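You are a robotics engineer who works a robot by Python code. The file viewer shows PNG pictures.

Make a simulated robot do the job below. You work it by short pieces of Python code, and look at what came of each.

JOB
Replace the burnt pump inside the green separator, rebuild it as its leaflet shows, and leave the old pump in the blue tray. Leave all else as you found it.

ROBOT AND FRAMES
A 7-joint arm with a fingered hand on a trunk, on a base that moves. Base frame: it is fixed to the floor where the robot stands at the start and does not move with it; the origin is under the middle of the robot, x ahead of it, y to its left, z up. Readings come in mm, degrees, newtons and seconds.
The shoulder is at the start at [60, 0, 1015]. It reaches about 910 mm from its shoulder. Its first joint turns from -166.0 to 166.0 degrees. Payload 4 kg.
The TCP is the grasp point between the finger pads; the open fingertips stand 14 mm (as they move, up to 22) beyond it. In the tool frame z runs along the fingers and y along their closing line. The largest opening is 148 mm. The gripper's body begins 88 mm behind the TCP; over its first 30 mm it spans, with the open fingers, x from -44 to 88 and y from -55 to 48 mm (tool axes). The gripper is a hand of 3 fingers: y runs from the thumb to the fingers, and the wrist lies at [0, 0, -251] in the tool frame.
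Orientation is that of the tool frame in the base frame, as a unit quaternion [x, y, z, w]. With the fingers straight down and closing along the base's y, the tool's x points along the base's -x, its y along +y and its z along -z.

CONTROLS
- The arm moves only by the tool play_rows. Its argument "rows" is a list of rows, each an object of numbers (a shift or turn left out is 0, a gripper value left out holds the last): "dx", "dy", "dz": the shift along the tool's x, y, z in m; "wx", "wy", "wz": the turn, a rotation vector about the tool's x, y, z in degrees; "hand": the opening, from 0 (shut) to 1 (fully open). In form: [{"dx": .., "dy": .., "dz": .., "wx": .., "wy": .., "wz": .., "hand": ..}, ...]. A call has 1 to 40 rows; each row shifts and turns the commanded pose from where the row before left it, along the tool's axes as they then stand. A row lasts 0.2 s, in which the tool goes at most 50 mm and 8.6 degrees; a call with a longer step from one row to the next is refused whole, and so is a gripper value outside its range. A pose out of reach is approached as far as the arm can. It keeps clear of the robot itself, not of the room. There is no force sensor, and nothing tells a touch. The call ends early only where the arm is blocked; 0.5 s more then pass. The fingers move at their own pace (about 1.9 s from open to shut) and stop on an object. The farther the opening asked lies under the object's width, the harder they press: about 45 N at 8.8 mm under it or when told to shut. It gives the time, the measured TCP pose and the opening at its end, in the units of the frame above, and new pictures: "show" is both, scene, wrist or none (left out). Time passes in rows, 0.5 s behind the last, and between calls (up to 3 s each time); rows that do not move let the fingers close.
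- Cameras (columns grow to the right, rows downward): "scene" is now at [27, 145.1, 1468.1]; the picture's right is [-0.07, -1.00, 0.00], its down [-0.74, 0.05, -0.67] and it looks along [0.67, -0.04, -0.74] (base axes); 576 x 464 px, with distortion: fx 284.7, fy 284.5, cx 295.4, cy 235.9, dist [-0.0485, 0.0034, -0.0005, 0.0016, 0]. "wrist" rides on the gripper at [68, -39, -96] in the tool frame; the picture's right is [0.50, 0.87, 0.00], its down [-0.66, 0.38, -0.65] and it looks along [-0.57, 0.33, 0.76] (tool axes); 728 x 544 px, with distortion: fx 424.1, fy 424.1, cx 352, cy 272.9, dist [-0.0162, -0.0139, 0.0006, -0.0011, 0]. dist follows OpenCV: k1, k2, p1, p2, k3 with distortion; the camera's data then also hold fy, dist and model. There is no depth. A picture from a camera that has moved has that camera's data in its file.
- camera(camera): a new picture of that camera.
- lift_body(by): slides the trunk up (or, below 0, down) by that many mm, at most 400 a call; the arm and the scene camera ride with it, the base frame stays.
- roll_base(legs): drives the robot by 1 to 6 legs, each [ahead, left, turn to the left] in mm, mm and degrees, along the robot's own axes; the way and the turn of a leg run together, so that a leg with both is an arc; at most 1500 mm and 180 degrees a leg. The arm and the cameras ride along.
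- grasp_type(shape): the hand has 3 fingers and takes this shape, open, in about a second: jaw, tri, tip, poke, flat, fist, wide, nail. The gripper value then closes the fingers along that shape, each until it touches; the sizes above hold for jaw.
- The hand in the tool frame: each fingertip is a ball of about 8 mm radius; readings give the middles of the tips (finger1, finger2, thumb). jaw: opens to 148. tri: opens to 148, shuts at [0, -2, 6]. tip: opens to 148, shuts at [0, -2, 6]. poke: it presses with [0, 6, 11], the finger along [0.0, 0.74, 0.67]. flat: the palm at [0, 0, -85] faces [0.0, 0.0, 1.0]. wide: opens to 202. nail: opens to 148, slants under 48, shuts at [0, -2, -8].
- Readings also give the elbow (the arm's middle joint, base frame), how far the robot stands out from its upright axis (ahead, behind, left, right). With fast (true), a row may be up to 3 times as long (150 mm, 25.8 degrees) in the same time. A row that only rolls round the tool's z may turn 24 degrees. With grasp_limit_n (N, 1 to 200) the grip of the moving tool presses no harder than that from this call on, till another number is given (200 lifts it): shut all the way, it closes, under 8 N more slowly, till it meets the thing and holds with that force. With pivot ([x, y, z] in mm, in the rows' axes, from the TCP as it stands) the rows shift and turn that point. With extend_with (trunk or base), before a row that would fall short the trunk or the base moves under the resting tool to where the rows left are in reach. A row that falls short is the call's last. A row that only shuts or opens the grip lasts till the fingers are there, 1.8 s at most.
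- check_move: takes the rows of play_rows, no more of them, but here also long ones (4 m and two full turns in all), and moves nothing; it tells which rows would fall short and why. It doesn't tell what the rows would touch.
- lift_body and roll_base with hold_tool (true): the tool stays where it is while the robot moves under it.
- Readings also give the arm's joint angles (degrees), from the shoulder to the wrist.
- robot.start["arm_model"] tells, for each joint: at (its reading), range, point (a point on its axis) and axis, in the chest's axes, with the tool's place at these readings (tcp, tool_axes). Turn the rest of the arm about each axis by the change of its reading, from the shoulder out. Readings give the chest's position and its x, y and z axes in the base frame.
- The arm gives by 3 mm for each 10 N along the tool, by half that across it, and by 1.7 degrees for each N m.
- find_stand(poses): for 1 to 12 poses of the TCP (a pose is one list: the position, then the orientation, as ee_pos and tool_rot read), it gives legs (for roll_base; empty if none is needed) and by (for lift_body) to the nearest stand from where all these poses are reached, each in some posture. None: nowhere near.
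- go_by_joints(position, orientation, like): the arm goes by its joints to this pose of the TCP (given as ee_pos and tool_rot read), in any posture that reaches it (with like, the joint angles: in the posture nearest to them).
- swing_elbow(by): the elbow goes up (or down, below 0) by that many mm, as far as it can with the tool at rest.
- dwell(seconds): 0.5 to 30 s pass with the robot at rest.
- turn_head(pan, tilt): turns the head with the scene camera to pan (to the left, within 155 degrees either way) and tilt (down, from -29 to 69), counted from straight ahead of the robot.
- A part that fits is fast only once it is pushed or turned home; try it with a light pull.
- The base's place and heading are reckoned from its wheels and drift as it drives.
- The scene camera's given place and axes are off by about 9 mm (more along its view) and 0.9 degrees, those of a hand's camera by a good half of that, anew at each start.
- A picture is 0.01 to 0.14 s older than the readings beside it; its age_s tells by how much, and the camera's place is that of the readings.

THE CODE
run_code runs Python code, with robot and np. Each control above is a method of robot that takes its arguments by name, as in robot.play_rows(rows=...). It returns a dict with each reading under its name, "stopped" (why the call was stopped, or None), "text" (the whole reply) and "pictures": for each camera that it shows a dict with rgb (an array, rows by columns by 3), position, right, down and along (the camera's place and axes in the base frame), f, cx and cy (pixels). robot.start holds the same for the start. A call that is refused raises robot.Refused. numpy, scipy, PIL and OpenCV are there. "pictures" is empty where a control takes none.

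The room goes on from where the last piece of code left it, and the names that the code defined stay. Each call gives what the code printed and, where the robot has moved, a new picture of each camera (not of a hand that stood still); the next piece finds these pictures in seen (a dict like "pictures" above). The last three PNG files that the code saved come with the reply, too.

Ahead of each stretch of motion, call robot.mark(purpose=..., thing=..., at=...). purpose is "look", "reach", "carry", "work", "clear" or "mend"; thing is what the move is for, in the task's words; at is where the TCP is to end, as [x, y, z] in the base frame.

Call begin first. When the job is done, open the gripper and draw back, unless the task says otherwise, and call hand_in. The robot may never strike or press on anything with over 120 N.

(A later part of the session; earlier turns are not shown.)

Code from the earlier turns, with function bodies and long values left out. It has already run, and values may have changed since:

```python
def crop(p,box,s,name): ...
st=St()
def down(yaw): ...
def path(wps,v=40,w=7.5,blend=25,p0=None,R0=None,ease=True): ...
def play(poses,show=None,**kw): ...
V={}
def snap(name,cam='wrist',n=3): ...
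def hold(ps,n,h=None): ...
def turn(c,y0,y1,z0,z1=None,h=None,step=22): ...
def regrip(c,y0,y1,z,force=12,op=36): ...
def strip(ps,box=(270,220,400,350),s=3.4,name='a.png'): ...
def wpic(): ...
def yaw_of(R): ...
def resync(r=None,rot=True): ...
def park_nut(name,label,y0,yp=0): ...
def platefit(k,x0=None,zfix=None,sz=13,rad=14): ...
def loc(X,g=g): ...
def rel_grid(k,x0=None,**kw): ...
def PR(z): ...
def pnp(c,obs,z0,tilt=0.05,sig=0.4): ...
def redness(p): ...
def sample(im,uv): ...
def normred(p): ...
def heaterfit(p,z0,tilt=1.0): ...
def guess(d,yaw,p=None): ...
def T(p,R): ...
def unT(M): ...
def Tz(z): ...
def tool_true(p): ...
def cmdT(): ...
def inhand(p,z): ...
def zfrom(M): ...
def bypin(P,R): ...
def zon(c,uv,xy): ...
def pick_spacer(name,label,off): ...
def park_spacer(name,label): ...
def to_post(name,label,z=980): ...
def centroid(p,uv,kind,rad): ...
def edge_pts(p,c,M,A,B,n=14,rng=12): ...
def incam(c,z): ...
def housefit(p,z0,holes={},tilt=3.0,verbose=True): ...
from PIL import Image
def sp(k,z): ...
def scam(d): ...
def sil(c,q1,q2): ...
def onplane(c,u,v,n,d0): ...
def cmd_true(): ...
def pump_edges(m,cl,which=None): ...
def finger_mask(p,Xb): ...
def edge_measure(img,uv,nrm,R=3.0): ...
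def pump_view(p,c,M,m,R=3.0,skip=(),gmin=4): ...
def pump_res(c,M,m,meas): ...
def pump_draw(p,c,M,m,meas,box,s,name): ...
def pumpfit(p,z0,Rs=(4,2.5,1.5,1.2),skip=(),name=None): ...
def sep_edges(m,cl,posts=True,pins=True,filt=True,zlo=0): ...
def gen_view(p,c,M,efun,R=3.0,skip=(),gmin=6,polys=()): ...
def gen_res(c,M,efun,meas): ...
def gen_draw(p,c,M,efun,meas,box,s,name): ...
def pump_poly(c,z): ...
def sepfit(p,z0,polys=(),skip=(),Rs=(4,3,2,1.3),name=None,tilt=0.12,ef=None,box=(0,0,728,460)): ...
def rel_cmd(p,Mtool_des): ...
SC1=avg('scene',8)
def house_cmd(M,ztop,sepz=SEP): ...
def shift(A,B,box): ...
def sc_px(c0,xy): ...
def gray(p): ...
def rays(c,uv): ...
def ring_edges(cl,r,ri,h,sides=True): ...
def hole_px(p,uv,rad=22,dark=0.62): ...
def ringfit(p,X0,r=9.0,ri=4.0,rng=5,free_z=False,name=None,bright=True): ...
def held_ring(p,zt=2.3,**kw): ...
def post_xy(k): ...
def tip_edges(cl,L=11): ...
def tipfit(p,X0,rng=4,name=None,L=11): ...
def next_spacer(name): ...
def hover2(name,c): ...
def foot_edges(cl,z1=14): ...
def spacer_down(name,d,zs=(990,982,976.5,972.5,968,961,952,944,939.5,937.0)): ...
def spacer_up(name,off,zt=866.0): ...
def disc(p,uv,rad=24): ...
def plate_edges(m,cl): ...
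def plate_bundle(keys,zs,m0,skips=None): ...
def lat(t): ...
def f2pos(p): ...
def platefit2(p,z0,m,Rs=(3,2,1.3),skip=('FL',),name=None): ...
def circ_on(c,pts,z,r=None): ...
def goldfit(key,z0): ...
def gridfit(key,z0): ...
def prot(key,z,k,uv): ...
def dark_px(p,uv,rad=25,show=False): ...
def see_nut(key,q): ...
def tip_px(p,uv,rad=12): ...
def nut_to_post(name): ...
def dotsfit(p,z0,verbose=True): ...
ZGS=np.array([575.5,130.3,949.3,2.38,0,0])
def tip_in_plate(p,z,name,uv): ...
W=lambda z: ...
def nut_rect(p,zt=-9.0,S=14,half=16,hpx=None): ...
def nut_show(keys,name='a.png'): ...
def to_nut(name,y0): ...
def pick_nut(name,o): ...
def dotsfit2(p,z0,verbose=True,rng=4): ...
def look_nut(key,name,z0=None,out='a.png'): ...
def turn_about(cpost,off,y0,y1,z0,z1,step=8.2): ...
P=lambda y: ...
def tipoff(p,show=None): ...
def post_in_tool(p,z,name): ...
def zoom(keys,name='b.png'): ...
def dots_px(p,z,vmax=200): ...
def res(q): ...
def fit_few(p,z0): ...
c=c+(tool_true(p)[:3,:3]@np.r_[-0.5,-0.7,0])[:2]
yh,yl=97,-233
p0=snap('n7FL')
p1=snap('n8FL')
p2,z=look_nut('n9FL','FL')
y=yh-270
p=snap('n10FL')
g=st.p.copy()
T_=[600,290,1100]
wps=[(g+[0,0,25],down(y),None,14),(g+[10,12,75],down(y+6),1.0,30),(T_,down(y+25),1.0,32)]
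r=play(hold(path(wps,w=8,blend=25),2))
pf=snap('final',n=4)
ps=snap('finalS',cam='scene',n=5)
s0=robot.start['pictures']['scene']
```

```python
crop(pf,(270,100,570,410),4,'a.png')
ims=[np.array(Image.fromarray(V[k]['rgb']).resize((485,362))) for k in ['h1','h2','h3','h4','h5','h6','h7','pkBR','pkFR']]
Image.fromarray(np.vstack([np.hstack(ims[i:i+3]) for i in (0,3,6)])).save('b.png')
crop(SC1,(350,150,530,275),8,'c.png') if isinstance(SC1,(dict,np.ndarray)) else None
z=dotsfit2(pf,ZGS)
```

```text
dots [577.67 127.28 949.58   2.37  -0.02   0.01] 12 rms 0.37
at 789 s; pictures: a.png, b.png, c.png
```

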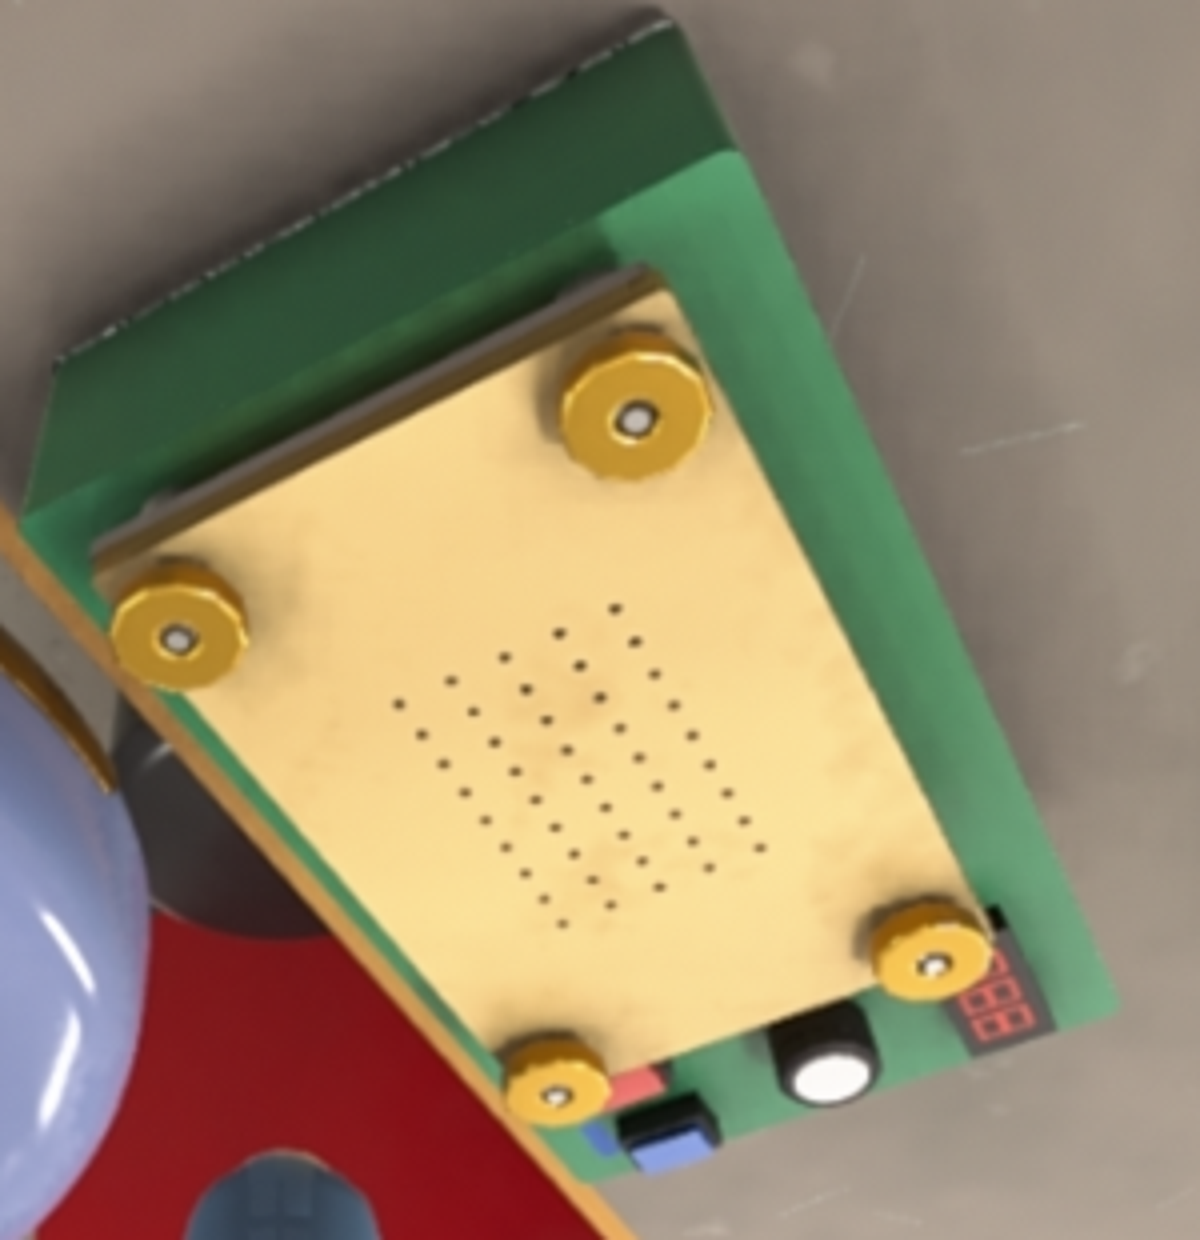

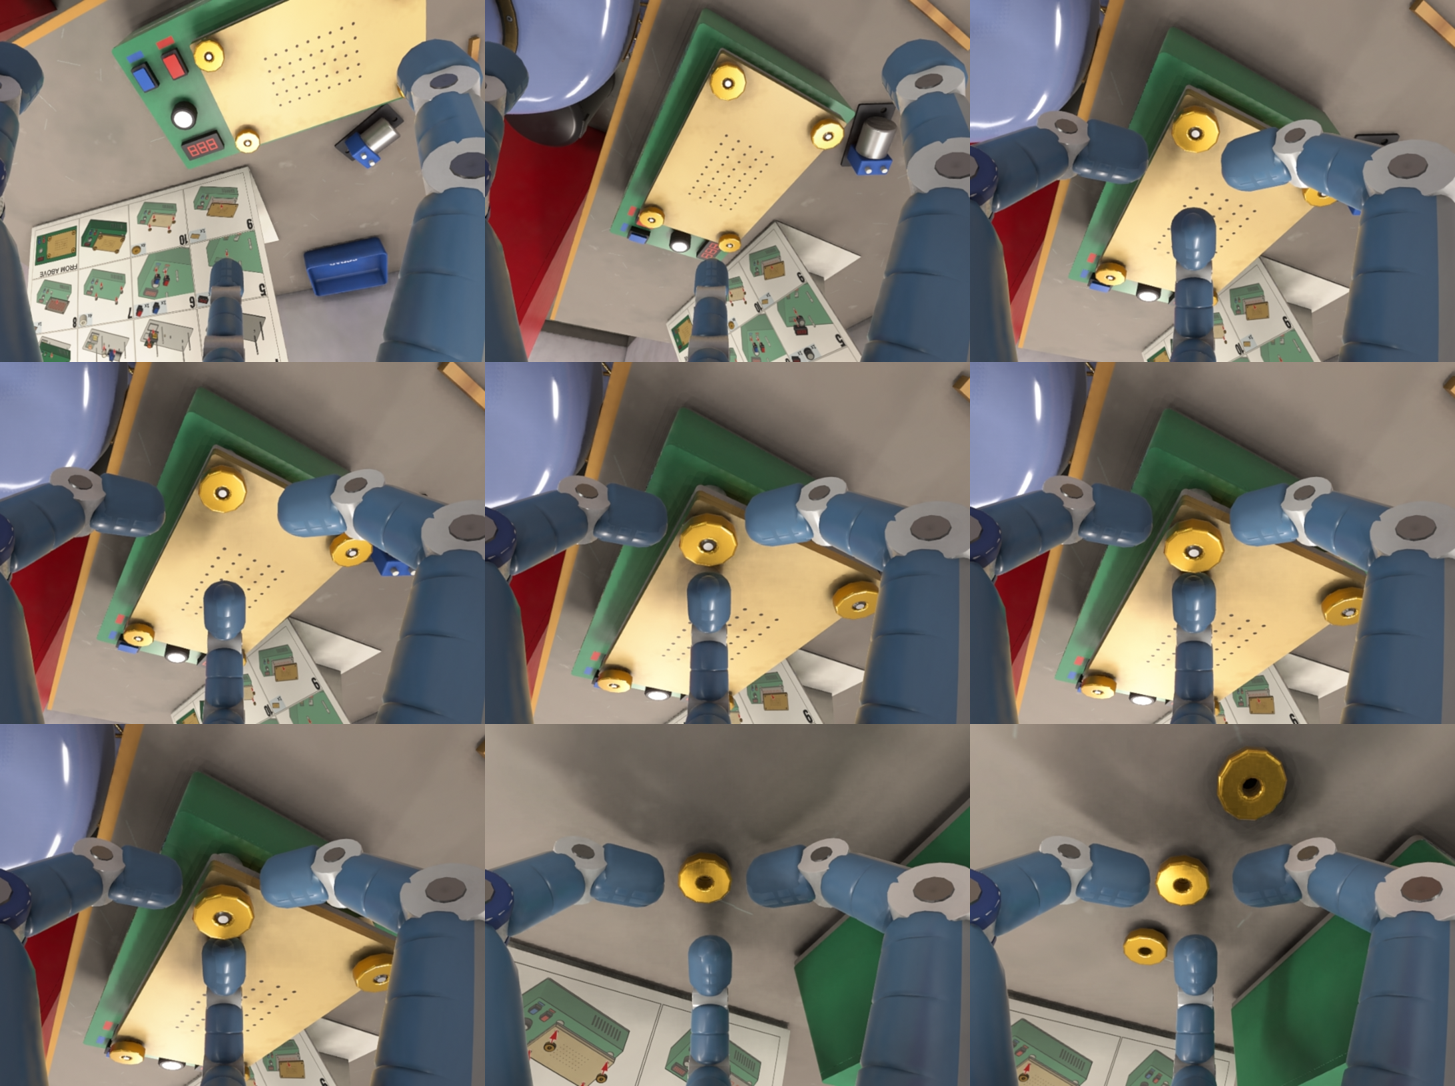

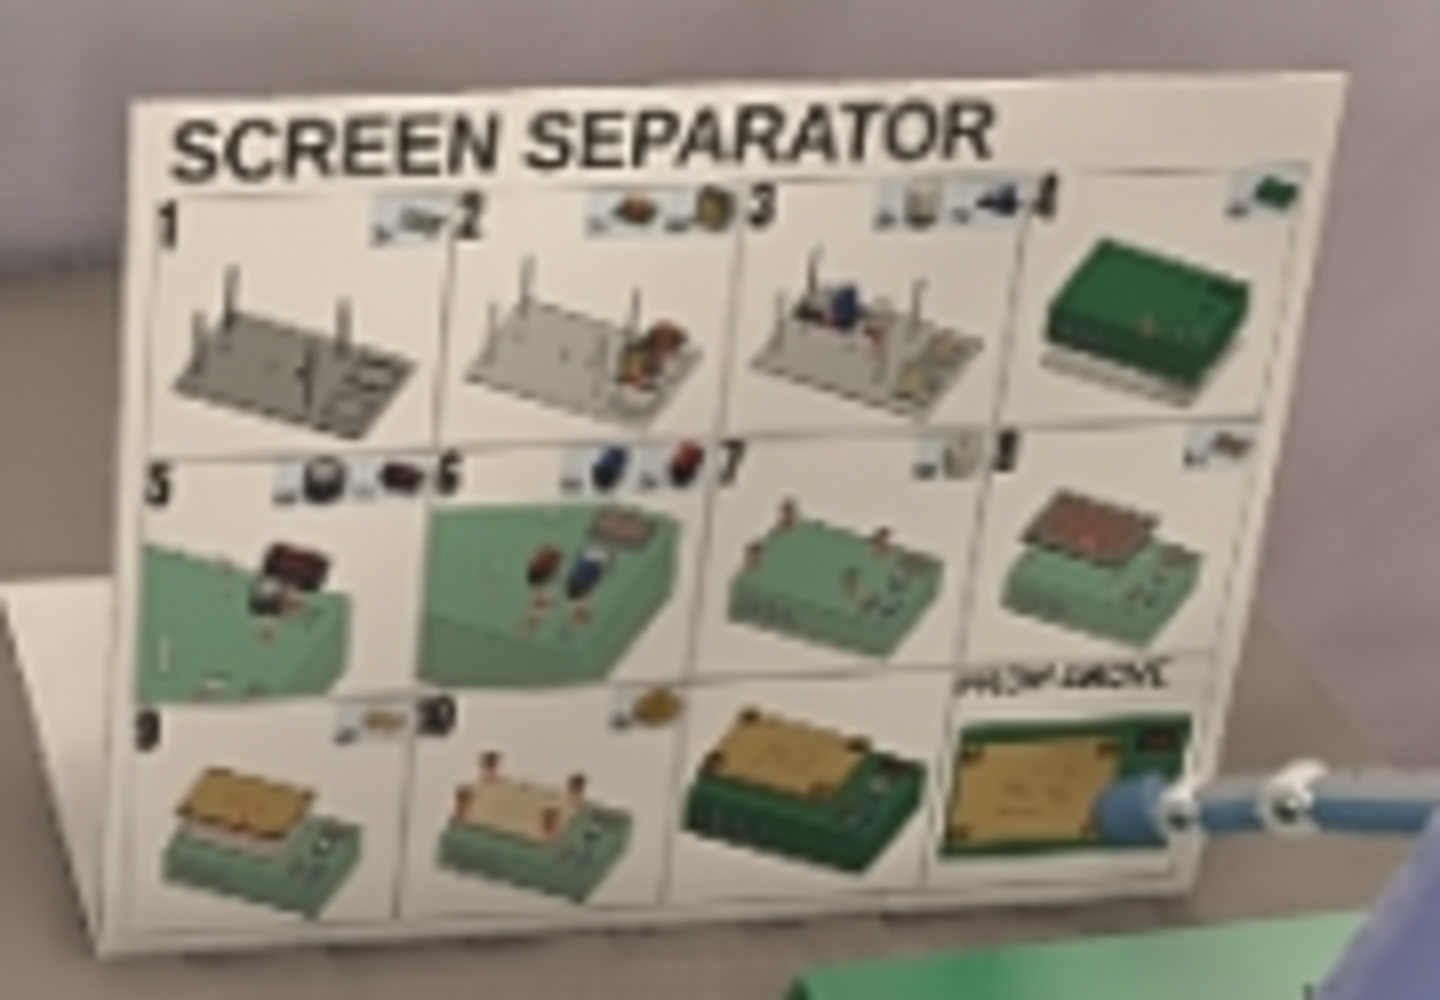

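Request:
hand_in()

```text
Handed in.
```

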